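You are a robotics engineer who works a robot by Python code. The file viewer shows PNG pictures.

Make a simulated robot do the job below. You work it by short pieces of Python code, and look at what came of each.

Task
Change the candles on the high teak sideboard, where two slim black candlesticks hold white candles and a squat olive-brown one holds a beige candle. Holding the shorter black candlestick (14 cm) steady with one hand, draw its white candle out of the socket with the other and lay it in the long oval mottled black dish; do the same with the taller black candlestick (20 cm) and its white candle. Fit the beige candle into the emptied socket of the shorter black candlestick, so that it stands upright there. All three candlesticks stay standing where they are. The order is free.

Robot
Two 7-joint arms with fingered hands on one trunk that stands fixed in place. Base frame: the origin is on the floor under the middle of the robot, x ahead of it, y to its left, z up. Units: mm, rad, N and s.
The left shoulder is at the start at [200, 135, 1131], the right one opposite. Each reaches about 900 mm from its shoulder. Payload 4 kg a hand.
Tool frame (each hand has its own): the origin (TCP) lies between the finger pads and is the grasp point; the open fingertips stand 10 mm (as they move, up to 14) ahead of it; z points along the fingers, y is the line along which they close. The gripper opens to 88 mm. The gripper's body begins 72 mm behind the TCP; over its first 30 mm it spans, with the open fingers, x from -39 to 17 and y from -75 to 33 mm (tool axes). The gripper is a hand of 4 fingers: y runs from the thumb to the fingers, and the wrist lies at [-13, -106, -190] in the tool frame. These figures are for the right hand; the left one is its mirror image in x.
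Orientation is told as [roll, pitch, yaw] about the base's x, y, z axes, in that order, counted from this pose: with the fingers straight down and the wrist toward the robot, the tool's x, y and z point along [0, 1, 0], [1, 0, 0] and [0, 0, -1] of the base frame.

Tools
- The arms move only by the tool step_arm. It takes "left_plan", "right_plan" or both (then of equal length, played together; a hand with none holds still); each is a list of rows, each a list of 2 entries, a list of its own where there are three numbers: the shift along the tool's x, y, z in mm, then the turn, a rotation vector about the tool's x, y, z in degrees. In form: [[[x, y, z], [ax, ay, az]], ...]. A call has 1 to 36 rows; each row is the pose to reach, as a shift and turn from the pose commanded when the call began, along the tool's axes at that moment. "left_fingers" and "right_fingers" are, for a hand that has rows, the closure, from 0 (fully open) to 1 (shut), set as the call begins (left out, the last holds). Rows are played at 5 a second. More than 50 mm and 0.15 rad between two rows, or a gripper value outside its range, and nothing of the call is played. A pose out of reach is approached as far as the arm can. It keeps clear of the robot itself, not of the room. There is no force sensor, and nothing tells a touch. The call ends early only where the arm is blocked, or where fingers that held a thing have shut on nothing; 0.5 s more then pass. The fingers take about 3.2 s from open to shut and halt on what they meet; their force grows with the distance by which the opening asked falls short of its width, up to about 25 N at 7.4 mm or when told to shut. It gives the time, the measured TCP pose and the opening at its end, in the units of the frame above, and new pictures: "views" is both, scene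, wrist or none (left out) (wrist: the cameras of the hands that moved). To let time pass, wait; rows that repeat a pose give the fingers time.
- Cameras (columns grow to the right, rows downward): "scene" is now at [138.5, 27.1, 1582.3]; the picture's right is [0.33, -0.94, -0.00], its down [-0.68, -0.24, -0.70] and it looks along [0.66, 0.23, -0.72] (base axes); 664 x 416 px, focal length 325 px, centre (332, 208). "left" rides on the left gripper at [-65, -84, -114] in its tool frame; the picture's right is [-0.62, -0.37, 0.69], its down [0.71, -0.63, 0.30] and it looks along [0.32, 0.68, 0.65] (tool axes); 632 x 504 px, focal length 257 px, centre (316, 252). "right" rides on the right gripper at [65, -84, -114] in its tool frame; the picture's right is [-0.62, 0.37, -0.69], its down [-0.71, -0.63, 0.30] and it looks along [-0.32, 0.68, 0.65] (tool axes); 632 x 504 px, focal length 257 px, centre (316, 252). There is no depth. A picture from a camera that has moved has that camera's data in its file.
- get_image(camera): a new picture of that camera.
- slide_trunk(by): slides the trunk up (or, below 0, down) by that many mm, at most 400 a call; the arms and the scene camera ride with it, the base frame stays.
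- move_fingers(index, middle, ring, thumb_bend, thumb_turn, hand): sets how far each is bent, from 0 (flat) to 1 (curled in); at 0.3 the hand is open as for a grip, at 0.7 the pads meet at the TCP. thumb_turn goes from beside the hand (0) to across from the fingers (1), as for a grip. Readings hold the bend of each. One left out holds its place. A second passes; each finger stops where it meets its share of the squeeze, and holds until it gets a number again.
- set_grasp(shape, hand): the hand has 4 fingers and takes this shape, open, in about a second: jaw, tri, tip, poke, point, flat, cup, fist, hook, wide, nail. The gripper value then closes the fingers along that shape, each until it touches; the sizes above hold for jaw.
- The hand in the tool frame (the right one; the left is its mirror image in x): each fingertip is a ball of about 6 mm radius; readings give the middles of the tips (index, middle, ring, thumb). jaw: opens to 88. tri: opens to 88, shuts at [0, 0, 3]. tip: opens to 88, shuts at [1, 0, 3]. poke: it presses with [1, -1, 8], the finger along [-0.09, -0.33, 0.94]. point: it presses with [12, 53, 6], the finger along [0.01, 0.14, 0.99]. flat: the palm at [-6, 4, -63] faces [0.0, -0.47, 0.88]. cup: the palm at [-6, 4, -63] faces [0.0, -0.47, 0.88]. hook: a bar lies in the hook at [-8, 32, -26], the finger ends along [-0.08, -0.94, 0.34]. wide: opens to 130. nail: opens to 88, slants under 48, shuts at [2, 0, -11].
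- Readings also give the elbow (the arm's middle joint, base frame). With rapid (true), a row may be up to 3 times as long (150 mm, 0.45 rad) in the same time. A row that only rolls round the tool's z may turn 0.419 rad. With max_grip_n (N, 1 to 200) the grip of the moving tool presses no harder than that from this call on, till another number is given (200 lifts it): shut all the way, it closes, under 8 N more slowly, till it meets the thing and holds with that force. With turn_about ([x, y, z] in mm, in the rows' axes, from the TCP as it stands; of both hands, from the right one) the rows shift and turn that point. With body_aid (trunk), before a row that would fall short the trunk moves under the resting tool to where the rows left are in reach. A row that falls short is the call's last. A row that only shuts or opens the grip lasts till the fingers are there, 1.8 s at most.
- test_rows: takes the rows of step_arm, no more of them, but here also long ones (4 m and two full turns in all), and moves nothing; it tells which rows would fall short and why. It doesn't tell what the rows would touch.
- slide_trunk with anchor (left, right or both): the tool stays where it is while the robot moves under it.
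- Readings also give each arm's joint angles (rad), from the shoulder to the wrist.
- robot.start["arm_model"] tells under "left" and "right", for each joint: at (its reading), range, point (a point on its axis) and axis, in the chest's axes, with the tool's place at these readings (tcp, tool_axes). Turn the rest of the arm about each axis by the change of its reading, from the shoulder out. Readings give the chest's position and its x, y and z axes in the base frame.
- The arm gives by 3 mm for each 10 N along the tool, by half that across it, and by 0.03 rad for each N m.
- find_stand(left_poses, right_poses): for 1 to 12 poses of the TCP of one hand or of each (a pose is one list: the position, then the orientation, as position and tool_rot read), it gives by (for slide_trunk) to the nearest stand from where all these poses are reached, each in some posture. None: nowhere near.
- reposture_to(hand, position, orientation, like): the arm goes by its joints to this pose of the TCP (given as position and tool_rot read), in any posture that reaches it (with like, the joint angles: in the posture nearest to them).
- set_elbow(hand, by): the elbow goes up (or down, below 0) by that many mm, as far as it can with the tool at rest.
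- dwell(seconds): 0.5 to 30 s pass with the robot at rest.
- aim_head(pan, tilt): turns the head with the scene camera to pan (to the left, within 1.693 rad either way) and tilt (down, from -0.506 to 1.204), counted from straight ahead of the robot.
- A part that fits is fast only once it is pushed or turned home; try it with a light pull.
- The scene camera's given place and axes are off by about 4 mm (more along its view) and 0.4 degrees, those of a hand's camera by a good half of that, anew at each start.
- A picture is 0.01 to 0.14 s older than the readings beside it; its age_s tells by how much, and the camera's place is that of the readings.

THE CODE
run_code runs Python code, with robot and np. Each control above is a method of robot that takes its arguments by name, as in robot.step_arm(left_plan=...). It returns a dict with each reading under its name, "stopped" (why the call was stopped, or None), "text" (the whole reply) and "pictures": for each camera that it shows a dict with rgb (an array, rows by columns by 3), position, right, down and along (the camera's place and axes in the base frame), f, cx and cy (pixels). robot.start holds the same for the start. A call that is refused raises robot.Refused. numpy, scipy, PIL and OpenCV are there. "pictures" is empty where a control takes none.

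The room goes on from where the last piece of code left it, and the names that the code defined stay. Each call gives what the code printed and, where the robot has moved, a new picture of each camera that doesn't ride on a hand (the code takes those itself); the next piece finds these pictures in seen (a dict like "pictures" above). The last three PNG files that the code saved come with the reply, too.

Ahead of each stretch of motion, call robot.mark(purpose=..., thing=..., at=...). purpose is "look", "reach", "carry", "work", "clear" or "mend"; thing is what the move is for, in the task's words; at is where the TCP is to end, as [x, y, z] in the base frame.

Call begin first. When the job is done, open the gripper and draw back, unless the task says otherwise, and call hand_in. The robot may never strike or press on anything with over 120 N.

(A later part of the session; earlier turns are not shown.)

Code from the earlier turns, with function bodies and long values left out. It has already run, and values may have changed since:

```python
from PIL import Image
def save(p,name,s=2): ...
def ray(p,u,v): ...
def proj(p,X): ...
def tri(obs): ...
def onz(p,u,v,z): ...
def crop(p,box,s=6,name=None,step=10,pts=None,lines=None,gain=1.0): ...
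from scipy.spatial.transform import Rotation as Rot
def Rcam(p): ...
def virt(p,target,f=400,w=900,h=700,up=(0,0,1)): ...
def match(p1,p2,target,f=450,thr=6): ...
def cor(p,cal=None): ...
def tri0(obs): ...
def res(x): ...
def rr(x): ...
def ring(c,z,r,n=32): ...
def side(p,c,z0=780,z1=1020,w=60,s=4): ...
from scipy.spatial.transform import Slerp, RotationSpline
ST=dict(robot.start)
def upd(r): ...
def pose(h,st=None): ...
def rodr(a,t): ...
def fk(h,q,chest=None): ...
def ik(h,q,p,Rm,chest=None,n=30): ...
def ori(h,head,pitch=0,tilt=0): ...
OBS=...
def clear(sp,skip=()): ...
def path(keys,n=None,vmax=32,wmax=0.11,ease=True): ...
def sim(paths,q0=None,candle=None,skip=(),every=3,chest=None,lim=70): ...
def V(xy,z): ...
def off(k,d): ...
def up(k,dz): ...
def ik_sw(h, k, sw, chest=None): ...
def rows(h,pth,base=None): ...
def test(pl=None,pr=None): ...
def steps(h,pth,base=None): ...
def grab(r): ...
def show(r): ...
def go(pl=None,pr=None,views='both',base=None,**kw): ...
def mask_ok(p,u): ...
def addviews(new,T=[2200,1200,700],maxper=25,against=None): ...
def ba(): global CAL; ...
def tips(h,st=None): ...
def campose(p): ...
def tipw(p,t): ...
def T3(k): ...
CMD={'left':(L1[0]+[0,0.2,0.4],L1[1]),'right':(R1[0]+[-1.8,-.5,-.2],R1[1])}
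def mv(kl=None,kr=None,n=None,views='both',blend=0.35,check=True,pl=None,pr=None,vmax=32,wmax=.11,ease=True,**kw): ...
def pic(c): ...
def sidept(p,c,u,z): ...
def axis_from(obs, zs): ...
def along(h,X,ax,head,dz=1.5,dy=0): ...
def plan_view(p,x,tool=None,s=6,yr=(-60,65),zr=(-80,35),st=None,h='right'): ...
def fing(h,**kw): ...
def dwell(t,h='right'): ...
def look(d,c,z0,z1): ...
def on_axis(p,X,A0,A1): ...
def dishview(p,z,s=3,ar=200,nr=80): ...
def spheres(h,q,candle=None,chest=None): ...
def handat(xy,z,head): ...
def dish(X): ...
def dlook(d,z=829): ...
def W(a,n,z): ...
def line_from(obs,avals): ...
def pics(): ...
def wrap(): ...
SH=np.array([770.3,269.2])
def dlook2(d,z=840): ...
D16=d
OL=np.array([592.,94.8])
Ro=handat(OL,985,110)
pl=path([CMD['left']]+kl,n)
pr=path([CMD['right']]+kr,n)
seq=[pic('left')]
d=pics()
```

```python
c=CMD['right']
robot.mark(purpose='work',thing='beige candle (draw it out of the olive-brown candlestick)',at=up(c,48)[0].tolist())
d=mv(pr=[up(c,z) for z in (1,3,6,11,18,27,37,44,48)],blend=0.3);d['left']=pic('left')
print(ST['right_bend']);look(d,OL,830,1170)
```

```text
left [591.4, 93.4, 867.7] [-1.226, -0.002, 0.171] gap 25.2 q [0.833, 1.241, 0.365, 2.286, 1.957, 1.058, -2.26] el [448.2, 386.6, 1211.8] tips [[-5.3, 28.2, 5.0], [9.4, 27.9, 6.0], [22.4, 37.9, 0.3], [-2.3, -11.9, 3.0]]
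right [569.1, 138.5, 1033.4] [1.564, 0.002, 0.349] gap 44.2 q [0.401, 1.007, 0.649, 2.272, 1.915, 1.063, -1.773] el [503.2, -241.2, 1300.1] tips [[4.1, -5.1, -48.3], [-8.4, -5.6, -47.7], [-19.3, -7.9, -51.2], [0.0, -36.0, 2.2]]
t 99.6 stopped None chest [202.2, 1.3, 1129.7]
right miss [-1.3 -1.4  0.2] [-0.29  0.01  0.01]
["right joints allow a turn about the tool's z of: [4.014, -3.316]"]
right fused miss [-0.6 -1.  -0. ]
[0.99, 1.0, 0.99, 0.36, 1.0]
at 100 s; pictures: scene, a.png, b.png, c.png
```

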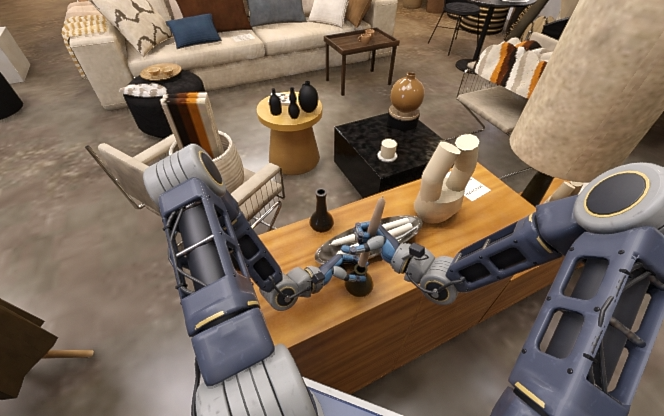

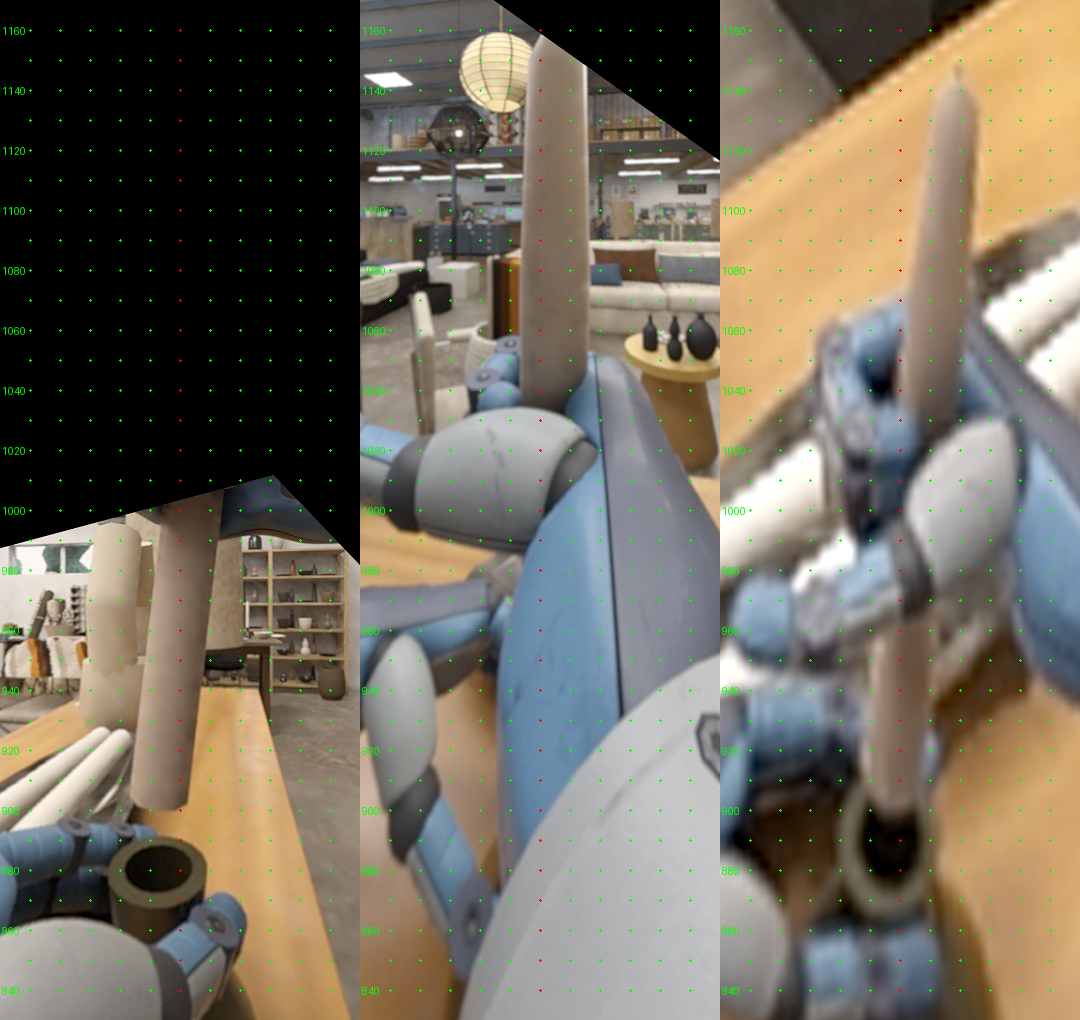

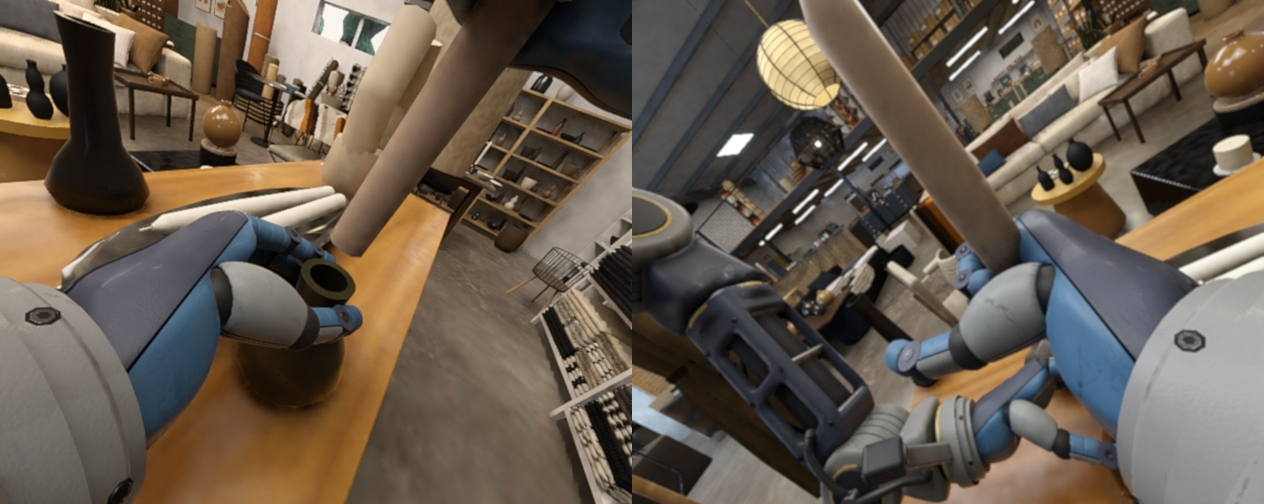

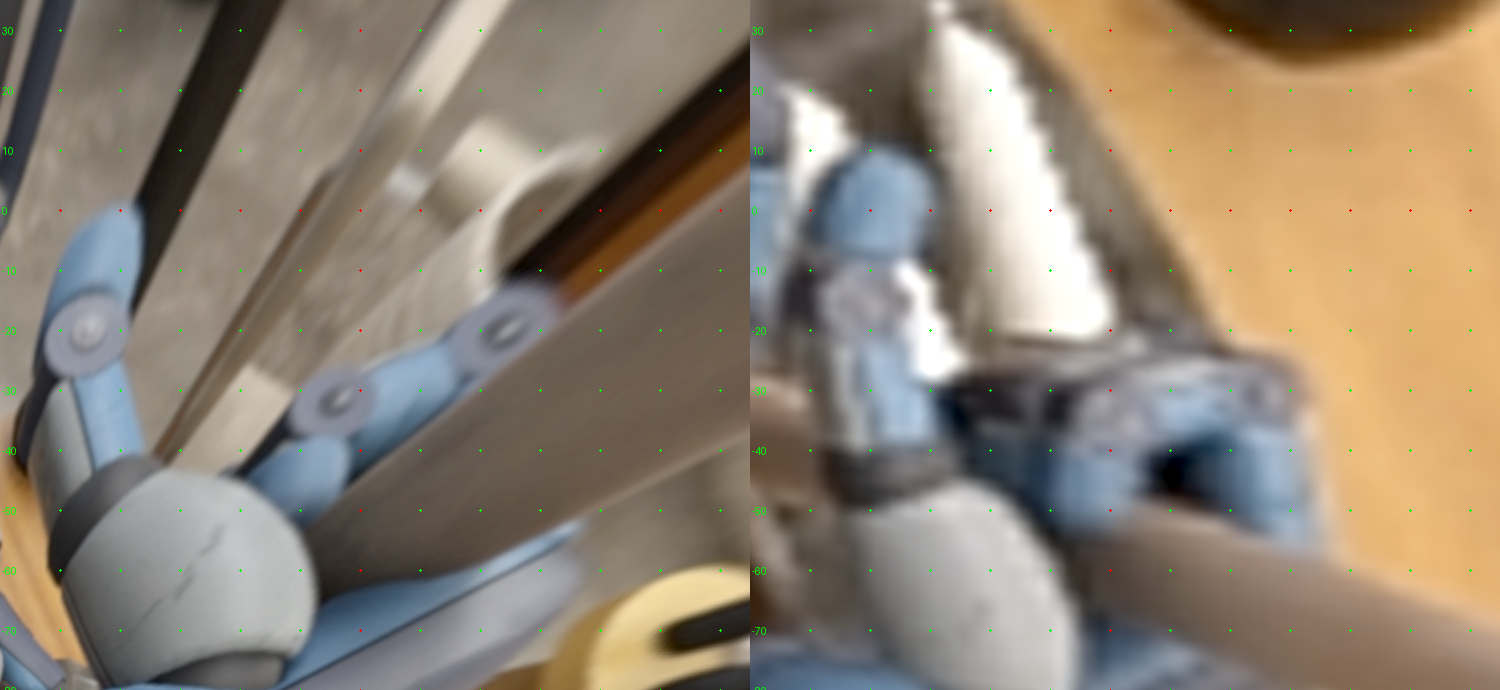

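```python
D18=d
l,r,s=cor(d['left']),cor(d['right']),cor(d['scene'])
ob=[(l,OL,(-7,905),(3.3,995)),(r,OL,(5,1060),(5.8,1140)),(s,OL,(-0.8,910),(17.5,1120))]
pt,Rm=CMD['right']
for o in (ob[:2],ob):
    A=axis_from(o,[903.5,1024,1150]);AT=[Rm.T@(X-pt) for X in A];print(np.round(A,1).tolist(),np.round(AT,1).tolist())
FOOT=AT[0];AX=(AT[2]-AT[0])/np.linalg.norm(AT[2]-AT[0])
def footat(X,head):
    Rm=ori('right',head);v=Rm@AX;w=np.cross(v,[0,0,1]);Rm=Rot.from_rotvec(w/np.linalg.norm(w)*np.arcsin(np.linalg.norm(w))).as_matrix()@Rm
    return (np.array(X)-Rm@FOOT,Rm)
OBS.pop('beige',None)
Image.fromarray(np.hstack([side(cor(p),SH,780,980,50,4) for p in (d['left'],D16['right'],d['scene'])])).save('a.png')
Ls=off((V(SH,905),ori('left',-25,4)),[0,1.5,1.5]);Ri=footat(V(SH,952),116)
cl,cr=CMD['left'],CMD['right']
pl=[off(cl,[0,0,-z]) for z in (0,0,0.3,1)]+path([off(cl,[0,0,-1]),up(off(cl,[0,0,-60]),8),(np.array([622,252,915.]),ori('left',-55,13)),up(off(Ls,[0,0,-50]),5),Ls],19)
pr=path([cr,footat([665,140,950],113),footat([750,245,964],116),Ri],23)
q=sim({'left':pl,'right':pr},candle=(-120,128),every=8)
print(robot.test_rows(left_plan=rows('left',pl,cl),right_plan=rows('right',pr,cr))['text'])
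```

```text
[[599.2, 98.5, 903.5], [591.7, 86.8, 1024.0], [583.9, 74.7, 1150.0]] [[-129.8, 13.2, -48.1], [-9.4, 2.2, -56.9], [116.6, -9.4, -66.1]]
[[599.2, 97.4, 903.5], [591.7, 86.3, 1024.0], [583.9, 74.7, 1150.0]] [[-129.8, 12.9, -49.1], [-9.4, 2.0, -57.4], [116.6, -9.4, -66.1]]
6 l [583. 137. 891.] q [ 0.92  1.14  0.33  2.29  1.82  1.04 -2.13] el [ 418.  401. 1248.] err 0 dq 0.07
6 r [ 626.  179. 1071.] q [ 0.32  0.9   0.71  2.06  1.86  0.87 -1.43] el [ 494. -206. 1331.] err 0 dq 0.05
14 l [646. 269. 915.] q [ 1.1   1.2   0.41  2.26  2.24  1.27 -2.14] el [ 373.  439. 1228.] err 0 dq 0.11
14 r [ 692.  255. 1088.] q [ 0.14  0.99  0.71  1.69  1.7   0.74 -1.14] el [ 519. -153. 1304.] err 0 dq 0.05
22 l [772. 270. 905.] q [ 0.91  1.39  0.64  1.98  2.72  1.38 -2.25] el [ 441.  405. 1166.] err 0 dq 0.02
22 r [ 744.  321. 1079.] q [-0.06  1.13  0.66  1.32  1.55  0.69 -0.89] el [ 538.  -92. 1256.] err 0 dq 0.01
  clear {('left', 'olive'): (22, 'fing', 0), ('left', 'oliveb'): (12, 'fing', 0), ('left', 'dish2'): (53, 'fing', 0), ('left', 'dish3'): (20, 'fing', 0), ('left', 'dish4'): (13, 'fing', 4), ('left', 'top'): (39, 'fing', 0), ('right', 'olive'): (23, 'candle', 0), ('right', 'oliveb'): (47, 'candle', 0), 'self': (34, 'fing', 'candle', 0), ('left', 'tall'): (69, 'hand', 14), ('left', 'short'): (24, 'fing', 22), ('right', 'short'): (15, 'candle', 22), ('left', 'shortb'): (37, 'fing', 22)}
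every row is in reach
left fingertips at the last pose, as now bent (base frame): [[789.0, 293.0, 912.0], [789.0, 292.0, 896.0], [787.0, 305.0, 883.0], [770.0, 258.0, 908.0]]
right fingertips at the last pose, as now bent (base frame): [[760.0, 276.0, 1087.0], [759.0, 275.0, 1075.0], [757.0, 269.0, 1064.0], [710.0, 307.0, 1082.0]]
at 100 s; pictures: scene, a.png
```

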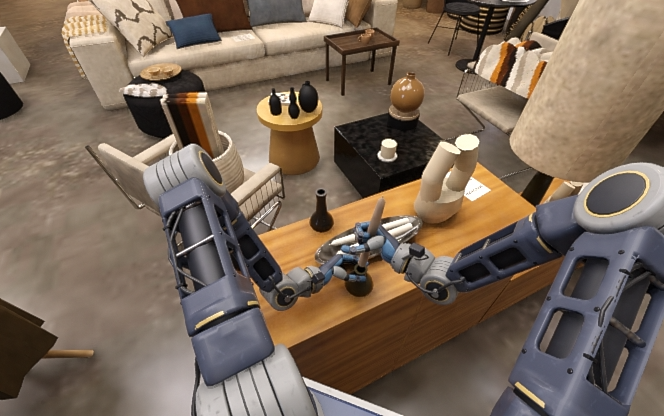

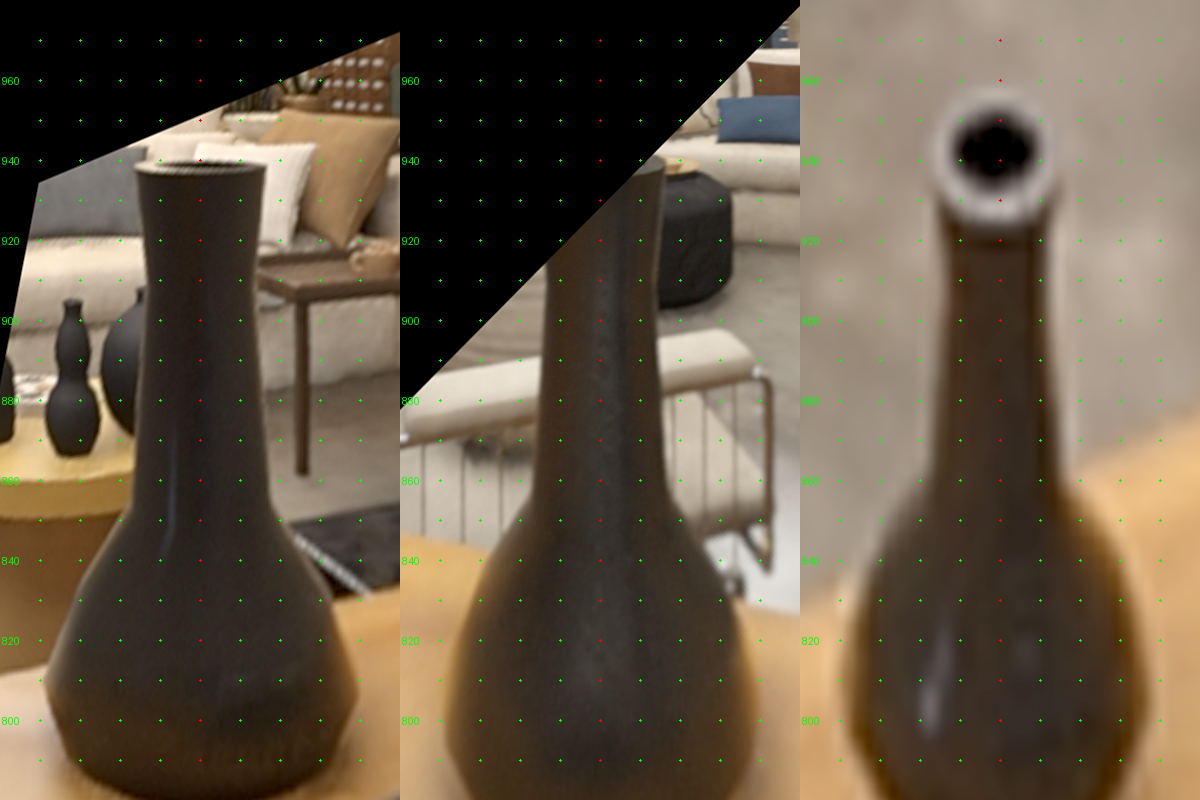

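```python
robot.mark(purpose='carry',thing='beige candle, to the socket of the shorter black candlestick',at=Ri[0].tolist())
d=mv(pl=pl,pr=pr,left_fingers=0.28)
look(d,SH,870,1220)
```

```text
left [772.4, 269.8, 907.4] [-1.5, -0.002, 1.134] gap 65.7 q [0.908, 1.388, 0.639, 1.988, 2.723, 1.381, -2.257] el [439.5, 405.6, 1168.4] tips [[-5.2, 38.2, 2.8], [9.8, 38.1, 4.2], [22.4, 37.9, 0.3], [-0.2, -38.4, 3.7]]
right [743.5, 320.8, 1078.6] [1.497, 0.093, 0.448] gap 44.2 q [-0.063, 1.126, 0.649, 1.328, 1.56, 0.695, -0.899] el [535.7, -91.5, 1260.6] tips [[4.1, -5.1, -48.3], [-8.4, -5.6, -47.7], [-19.8, -8.0, -51.7], [0.0, -36.0, 2.2]]
t 104.7 stopped None chest [202.1, 0.5, 1129.7]
left miss [ 0.1 -0.1  2.5] [ 0.13  0.   -0.03]
right miss [-0.2  0.1 -0.2] [-0.33  0.04 -0.13]
["left joints allow a turn about the tool's z of: [1.571, -0.175]", "right joints allow a turn about the tool's z of: [1.396, -1.222]"]
left fused miss [ 0.6 -0.2  2. ]
right fused miss [ 0.2  0.6 -0. ]
at 105 s; pictures: scene, a.png, b.png, c.png
```

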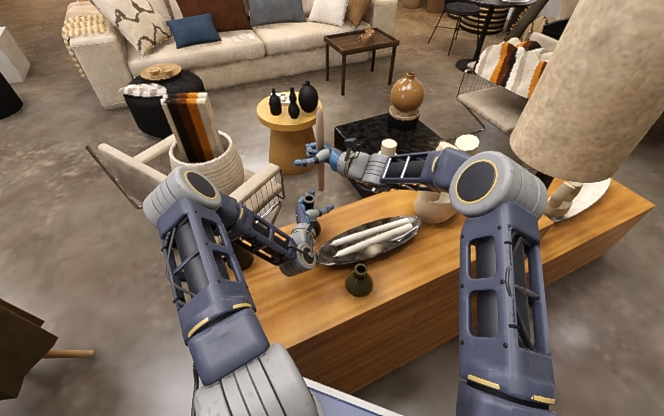

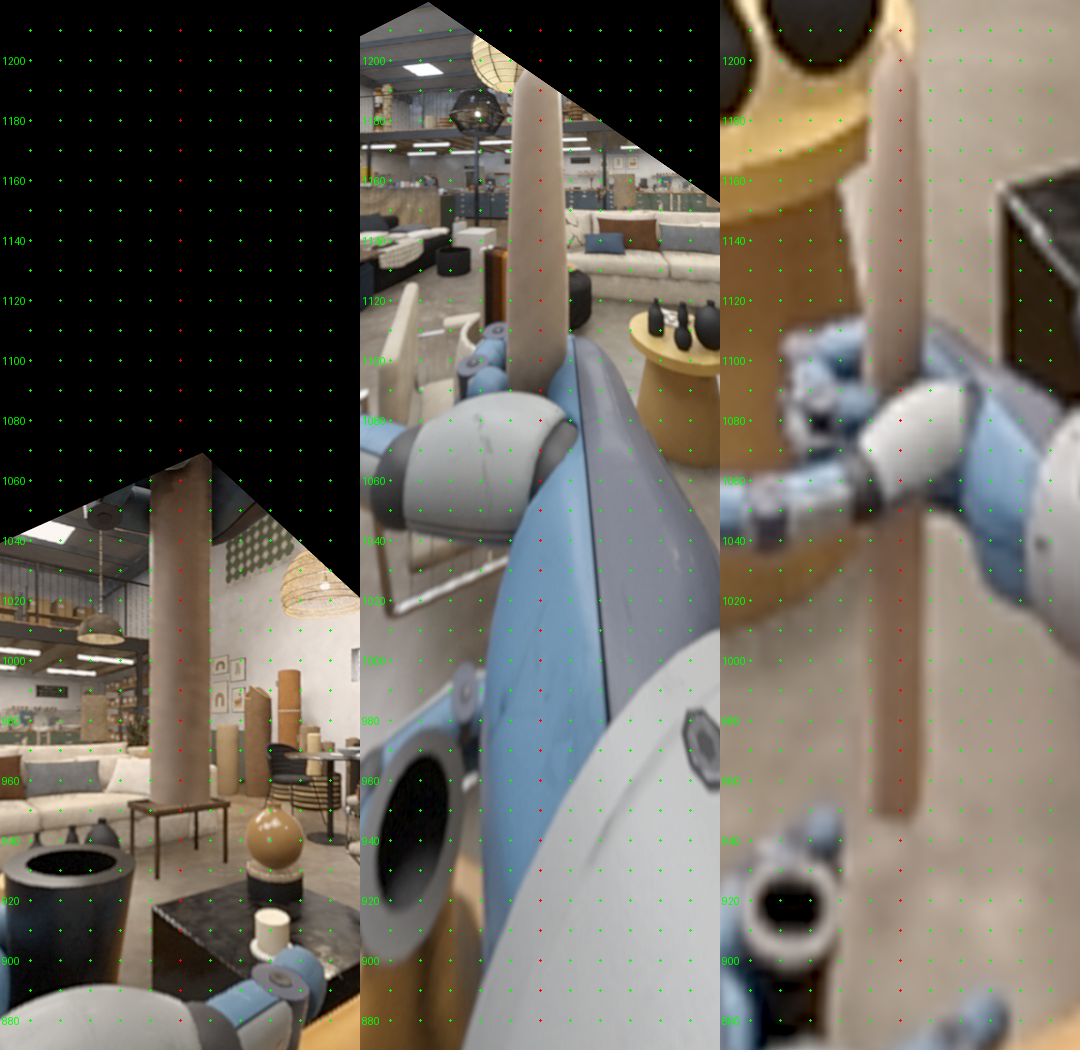

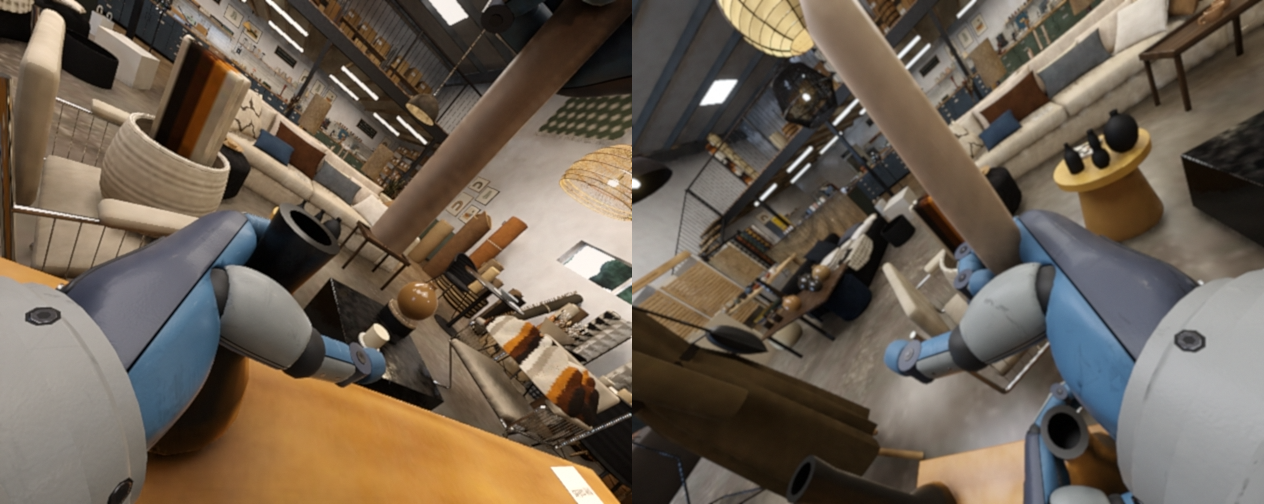

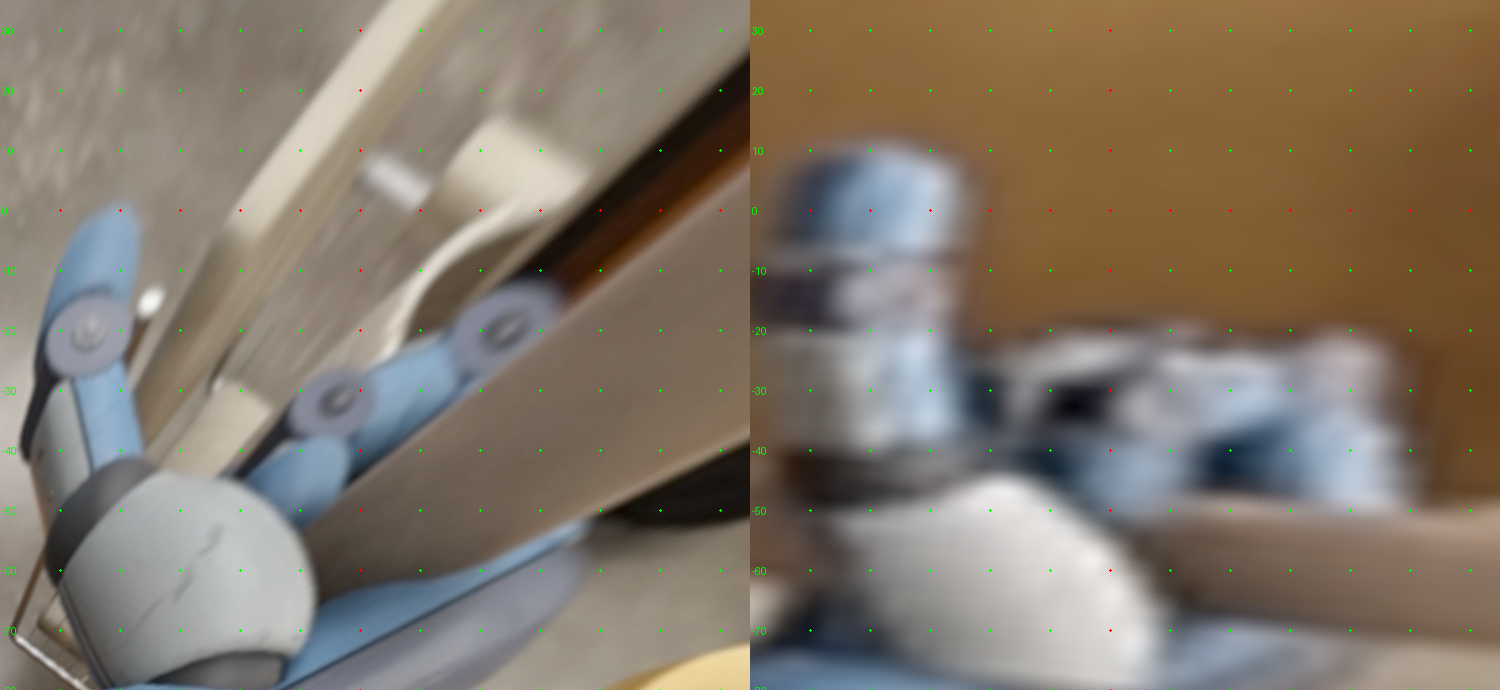

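```python
D19a=d
d=D19=pics()
l,r,s=cor(d['left']),cor(d['right']),cor(d['scene'])
crop(l,(120,180,400,470),4,'a.png',step=20,gain=1.6)
crop(r,(350,370,500,504),8,'b.png',step=10,gain=1.6,pts=tips('left'))
crop(s,(280,175,350,250),12,'c.png',step=10,gain=1.5,pts=tips('left'),lines=[ring(SH,799,30),ring(SH,939,16)])
```

```text
at 105 s; pictures: a.png, b.png, c.png
```

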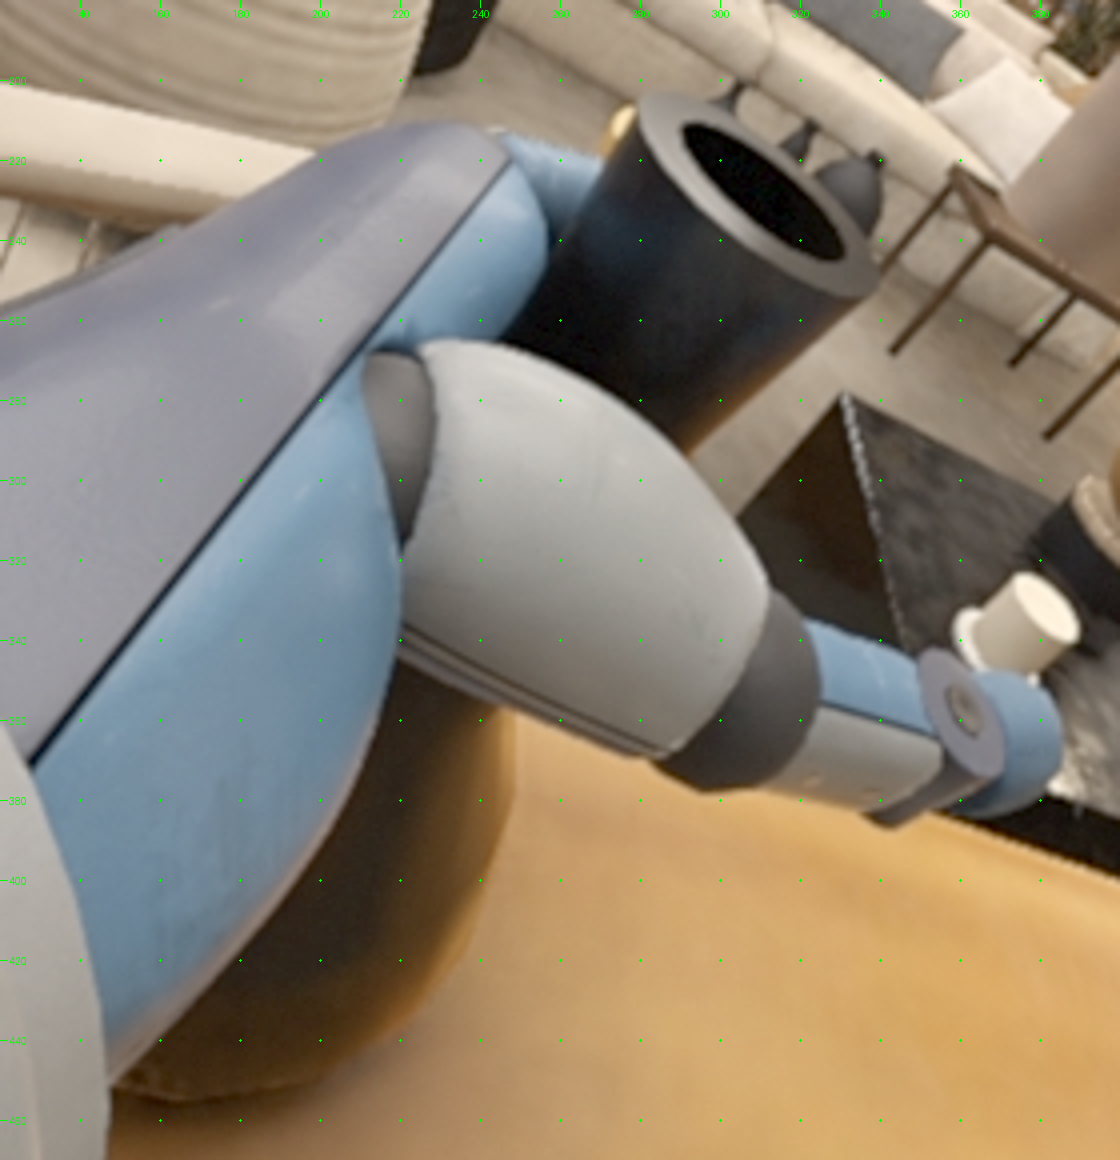

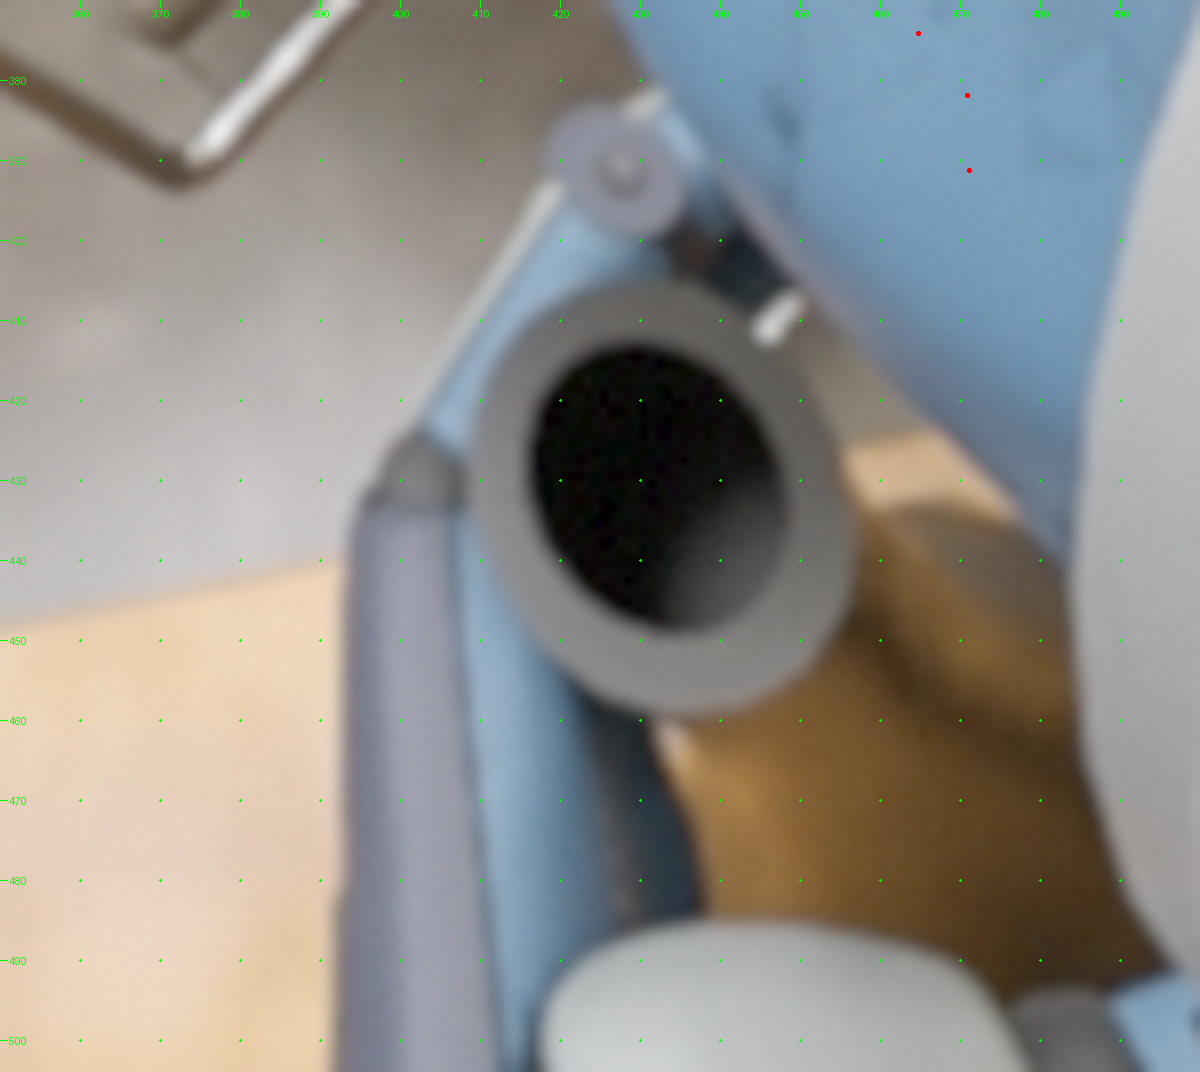

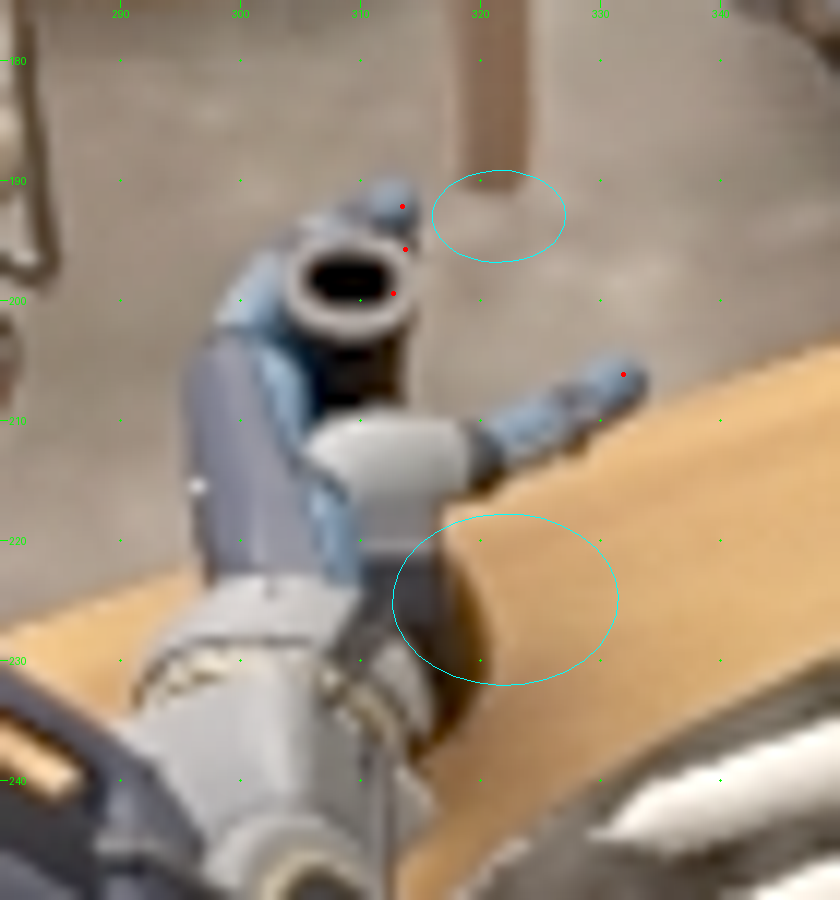

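```python
TOP,rs_=tri([(l,310.3,227.5),(r,432.5,431),(s,309,198.5)]);print(TOP,rs_)
pt,Rm=campose(d['left']);print('in left tool',Rm.T@(TOP-pt))
prof=[(0,31),(14,38),(30,34),(45,25),(56,17.5),(80,15.5),(108,13.5),(140,16)]
def model(base,ax=(0,0,1)):
    ax=np.array(ax,float);ax/=np.linalg.norm(ax);e1=np.cross([0,1,0],ax);e1/=np.linalg.norm(e1);e2=np.cross(ax,e1)
    return [[np.array(base)+ax*h+r_*(np.cos(t)*e1+np.sin(t)*e2) for t in np.linspace(0,6.283,32)] for h,r_ in prof]
m=model(V(TOP,798.7))
Image.fromarray(np.hstack([crop(l,(120,180,400,480),3,step=500,gain=1.6,lines=m),crop(s,(280,175,350,250),12,step=500,gain=1.5,lines=m)])).save('a.png')
crop(r,(350,370,500,504),6,'b.png',step=500,gain=1.6,lines=m)
for i,(a,b) in enumerate(zip(pl,pr)):
    print(i,(a[1].T@(V(SH,905)-a[0])).round(),(b[0]+b[1]@FOOT).round())
```

```text
[735.  292.2 942.3] [array([-3.1, -1.8]), array([0. , 0.1]), array([ 0.5, -0.1])]
in left tool [-32.67743448   4.27201509 -46.69440506]
0 [  13.  206. -147.] [602.  98. 906.]
1 [  13.  206. -147.] [607. 101. 911.]
2 [  13.  206. -147.] [616. 105. 919.]
3 [  13.  206. -146.] [624. 110. 926.]
4 [  15.  206. -139.] [633. 115. 933.]
5 [  18.  208. -121.] [641. 121. 939.]
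6 [ 21. 207. -97.] [650. 127. 944.]
7 [ 20. 204. -75.] [659. 134. 948.]
8 [ 14. 199. -45.] [667. 142. 951.]
9 [  7. 190. -10.] [676. 151. 953.]
10 [  0. 174.  24.] [685. 161. 955.]
11 [ -4. 153.  52.] [693. 171. 957.]
12 [ -6. 132.  71.] [701. 181. 959.]
13 [ -6. 111.  82.] [710. 192. 960.]
14 [-5. 87. 89.] [718. 203. 961.]
15 [-3. 61. 91.] [726. 214. 962.]
16 [ 0. 38. 85.] [734. 224. 963.]
17 [ 3. 18. 74.] [742. 234. 964.]
18 [ 4.  4. 59.] [749. 244. 964.]
19 [ 5. -4. 41.] [757. 254. 962.]
20 [ 3. -4. 20.] [764. 262. 957.]
21 [ 1. -2.  5.] [769. 267. 953.]
22 [-0. -2. -2.] [770. 269. 952.]
at 105 s; pictures: a.png, b.png
```

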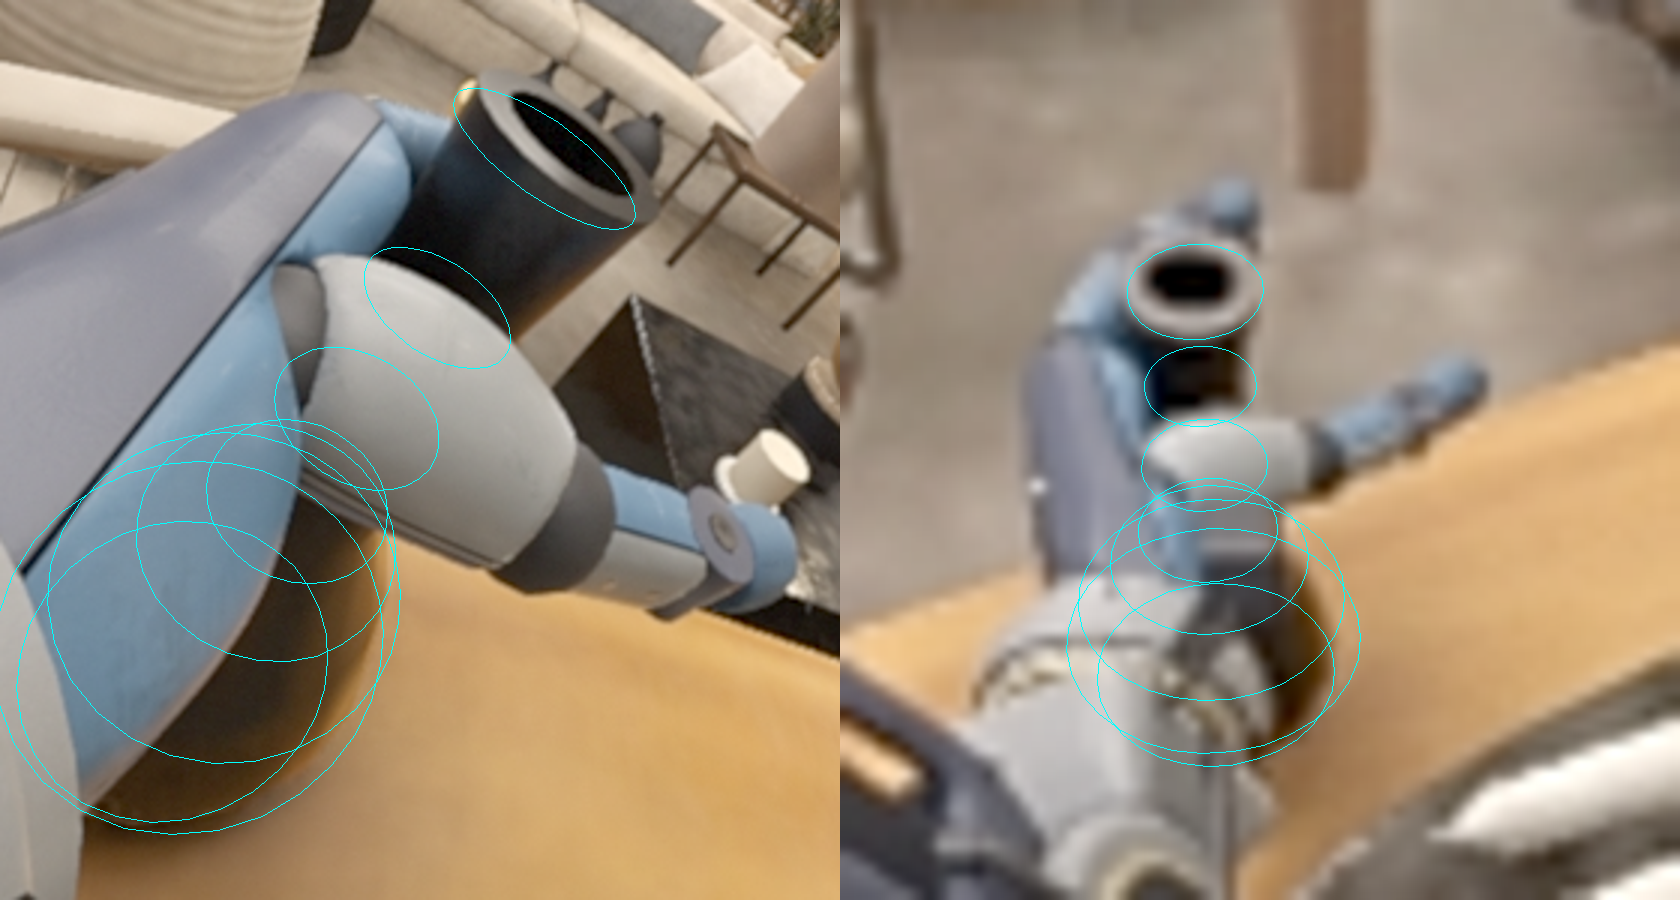

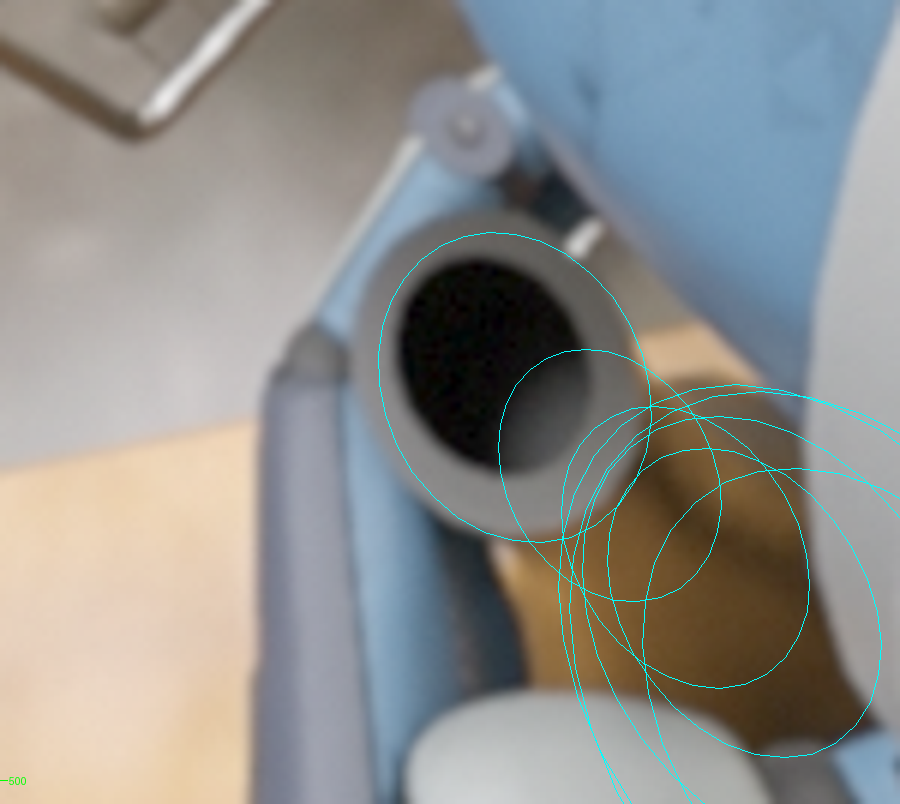

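```python
SH0=np.array([769.6,270.2]);SN=np.array([729.5,295.5])
G=off((V(SN,907),ori('left',-25,2)),[0,1.5,1.5])
c=CMD['left'];sl=Slerp([0,1],Rot.from_matrix([c[1],G[1]]))
robot.mark(purpose='mend',thing='shorter black candlestick',at=G[0].tolist())
d=mv(pl=[(c[0]+(G[0]-c[0])*u,sl(u).as_matrix()) for u in (0.03,0.07,0.12,0.18,0.27,0.42,0.62,0.81,0.94,1)])
d=pics();look(d,SN,780,1000)
Image.fromarray(np.hstack([side(cor(p),SN,780,980,50,4) for p in (d['left'],d['right'],d['scene'])])).save('a.png')
Image.fromarray(np.vstack([dishview(D16['scene'],840),dishview(d['scene'],840)])).save('c.png')
```

```text
left [731.5, 295.0, 907.2] [-1.538, -0.002, 1.134] gap 65.1 q [0.993, 1.377, 0.574, 2.061, 2.606, 1.44, -2.199] el [413.0, 424.8, 1169.0] tips [[-5.0, 37.0, 3.0], [9.8, 38.1, 4.2], [22.4, 37.9, 0.3], [-0.2, -38.4, 3.7]]
right [743.3, 320.8, 1078.8] [1.497, 0.091, 0.448] gap 44.2 q [-0.063, 1.126, 0.649, 1.328, 1.56, 0.695, -0.899] el [535.7, -91.5, 1260.6] tips [[4.1, -5.1, -48.3], [-8.4, -5.6, -47.7], [-19.8, -8.0, -51.7], [0.0, -36.0, 2.2]]
t 106.9 stopped None chest [202.1, 0.5, 1129.7]
left miss [ 0.  -1.2  0.3] [ 0.05 -0.16 -0.03]
["left joints allow a turn about the tool's z of: [1.396, -3.316]"]
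left fused miss [ 0.3 -0.8  0. ]
at 107 s; pictures: scene, b.png, a.png, c.png
```

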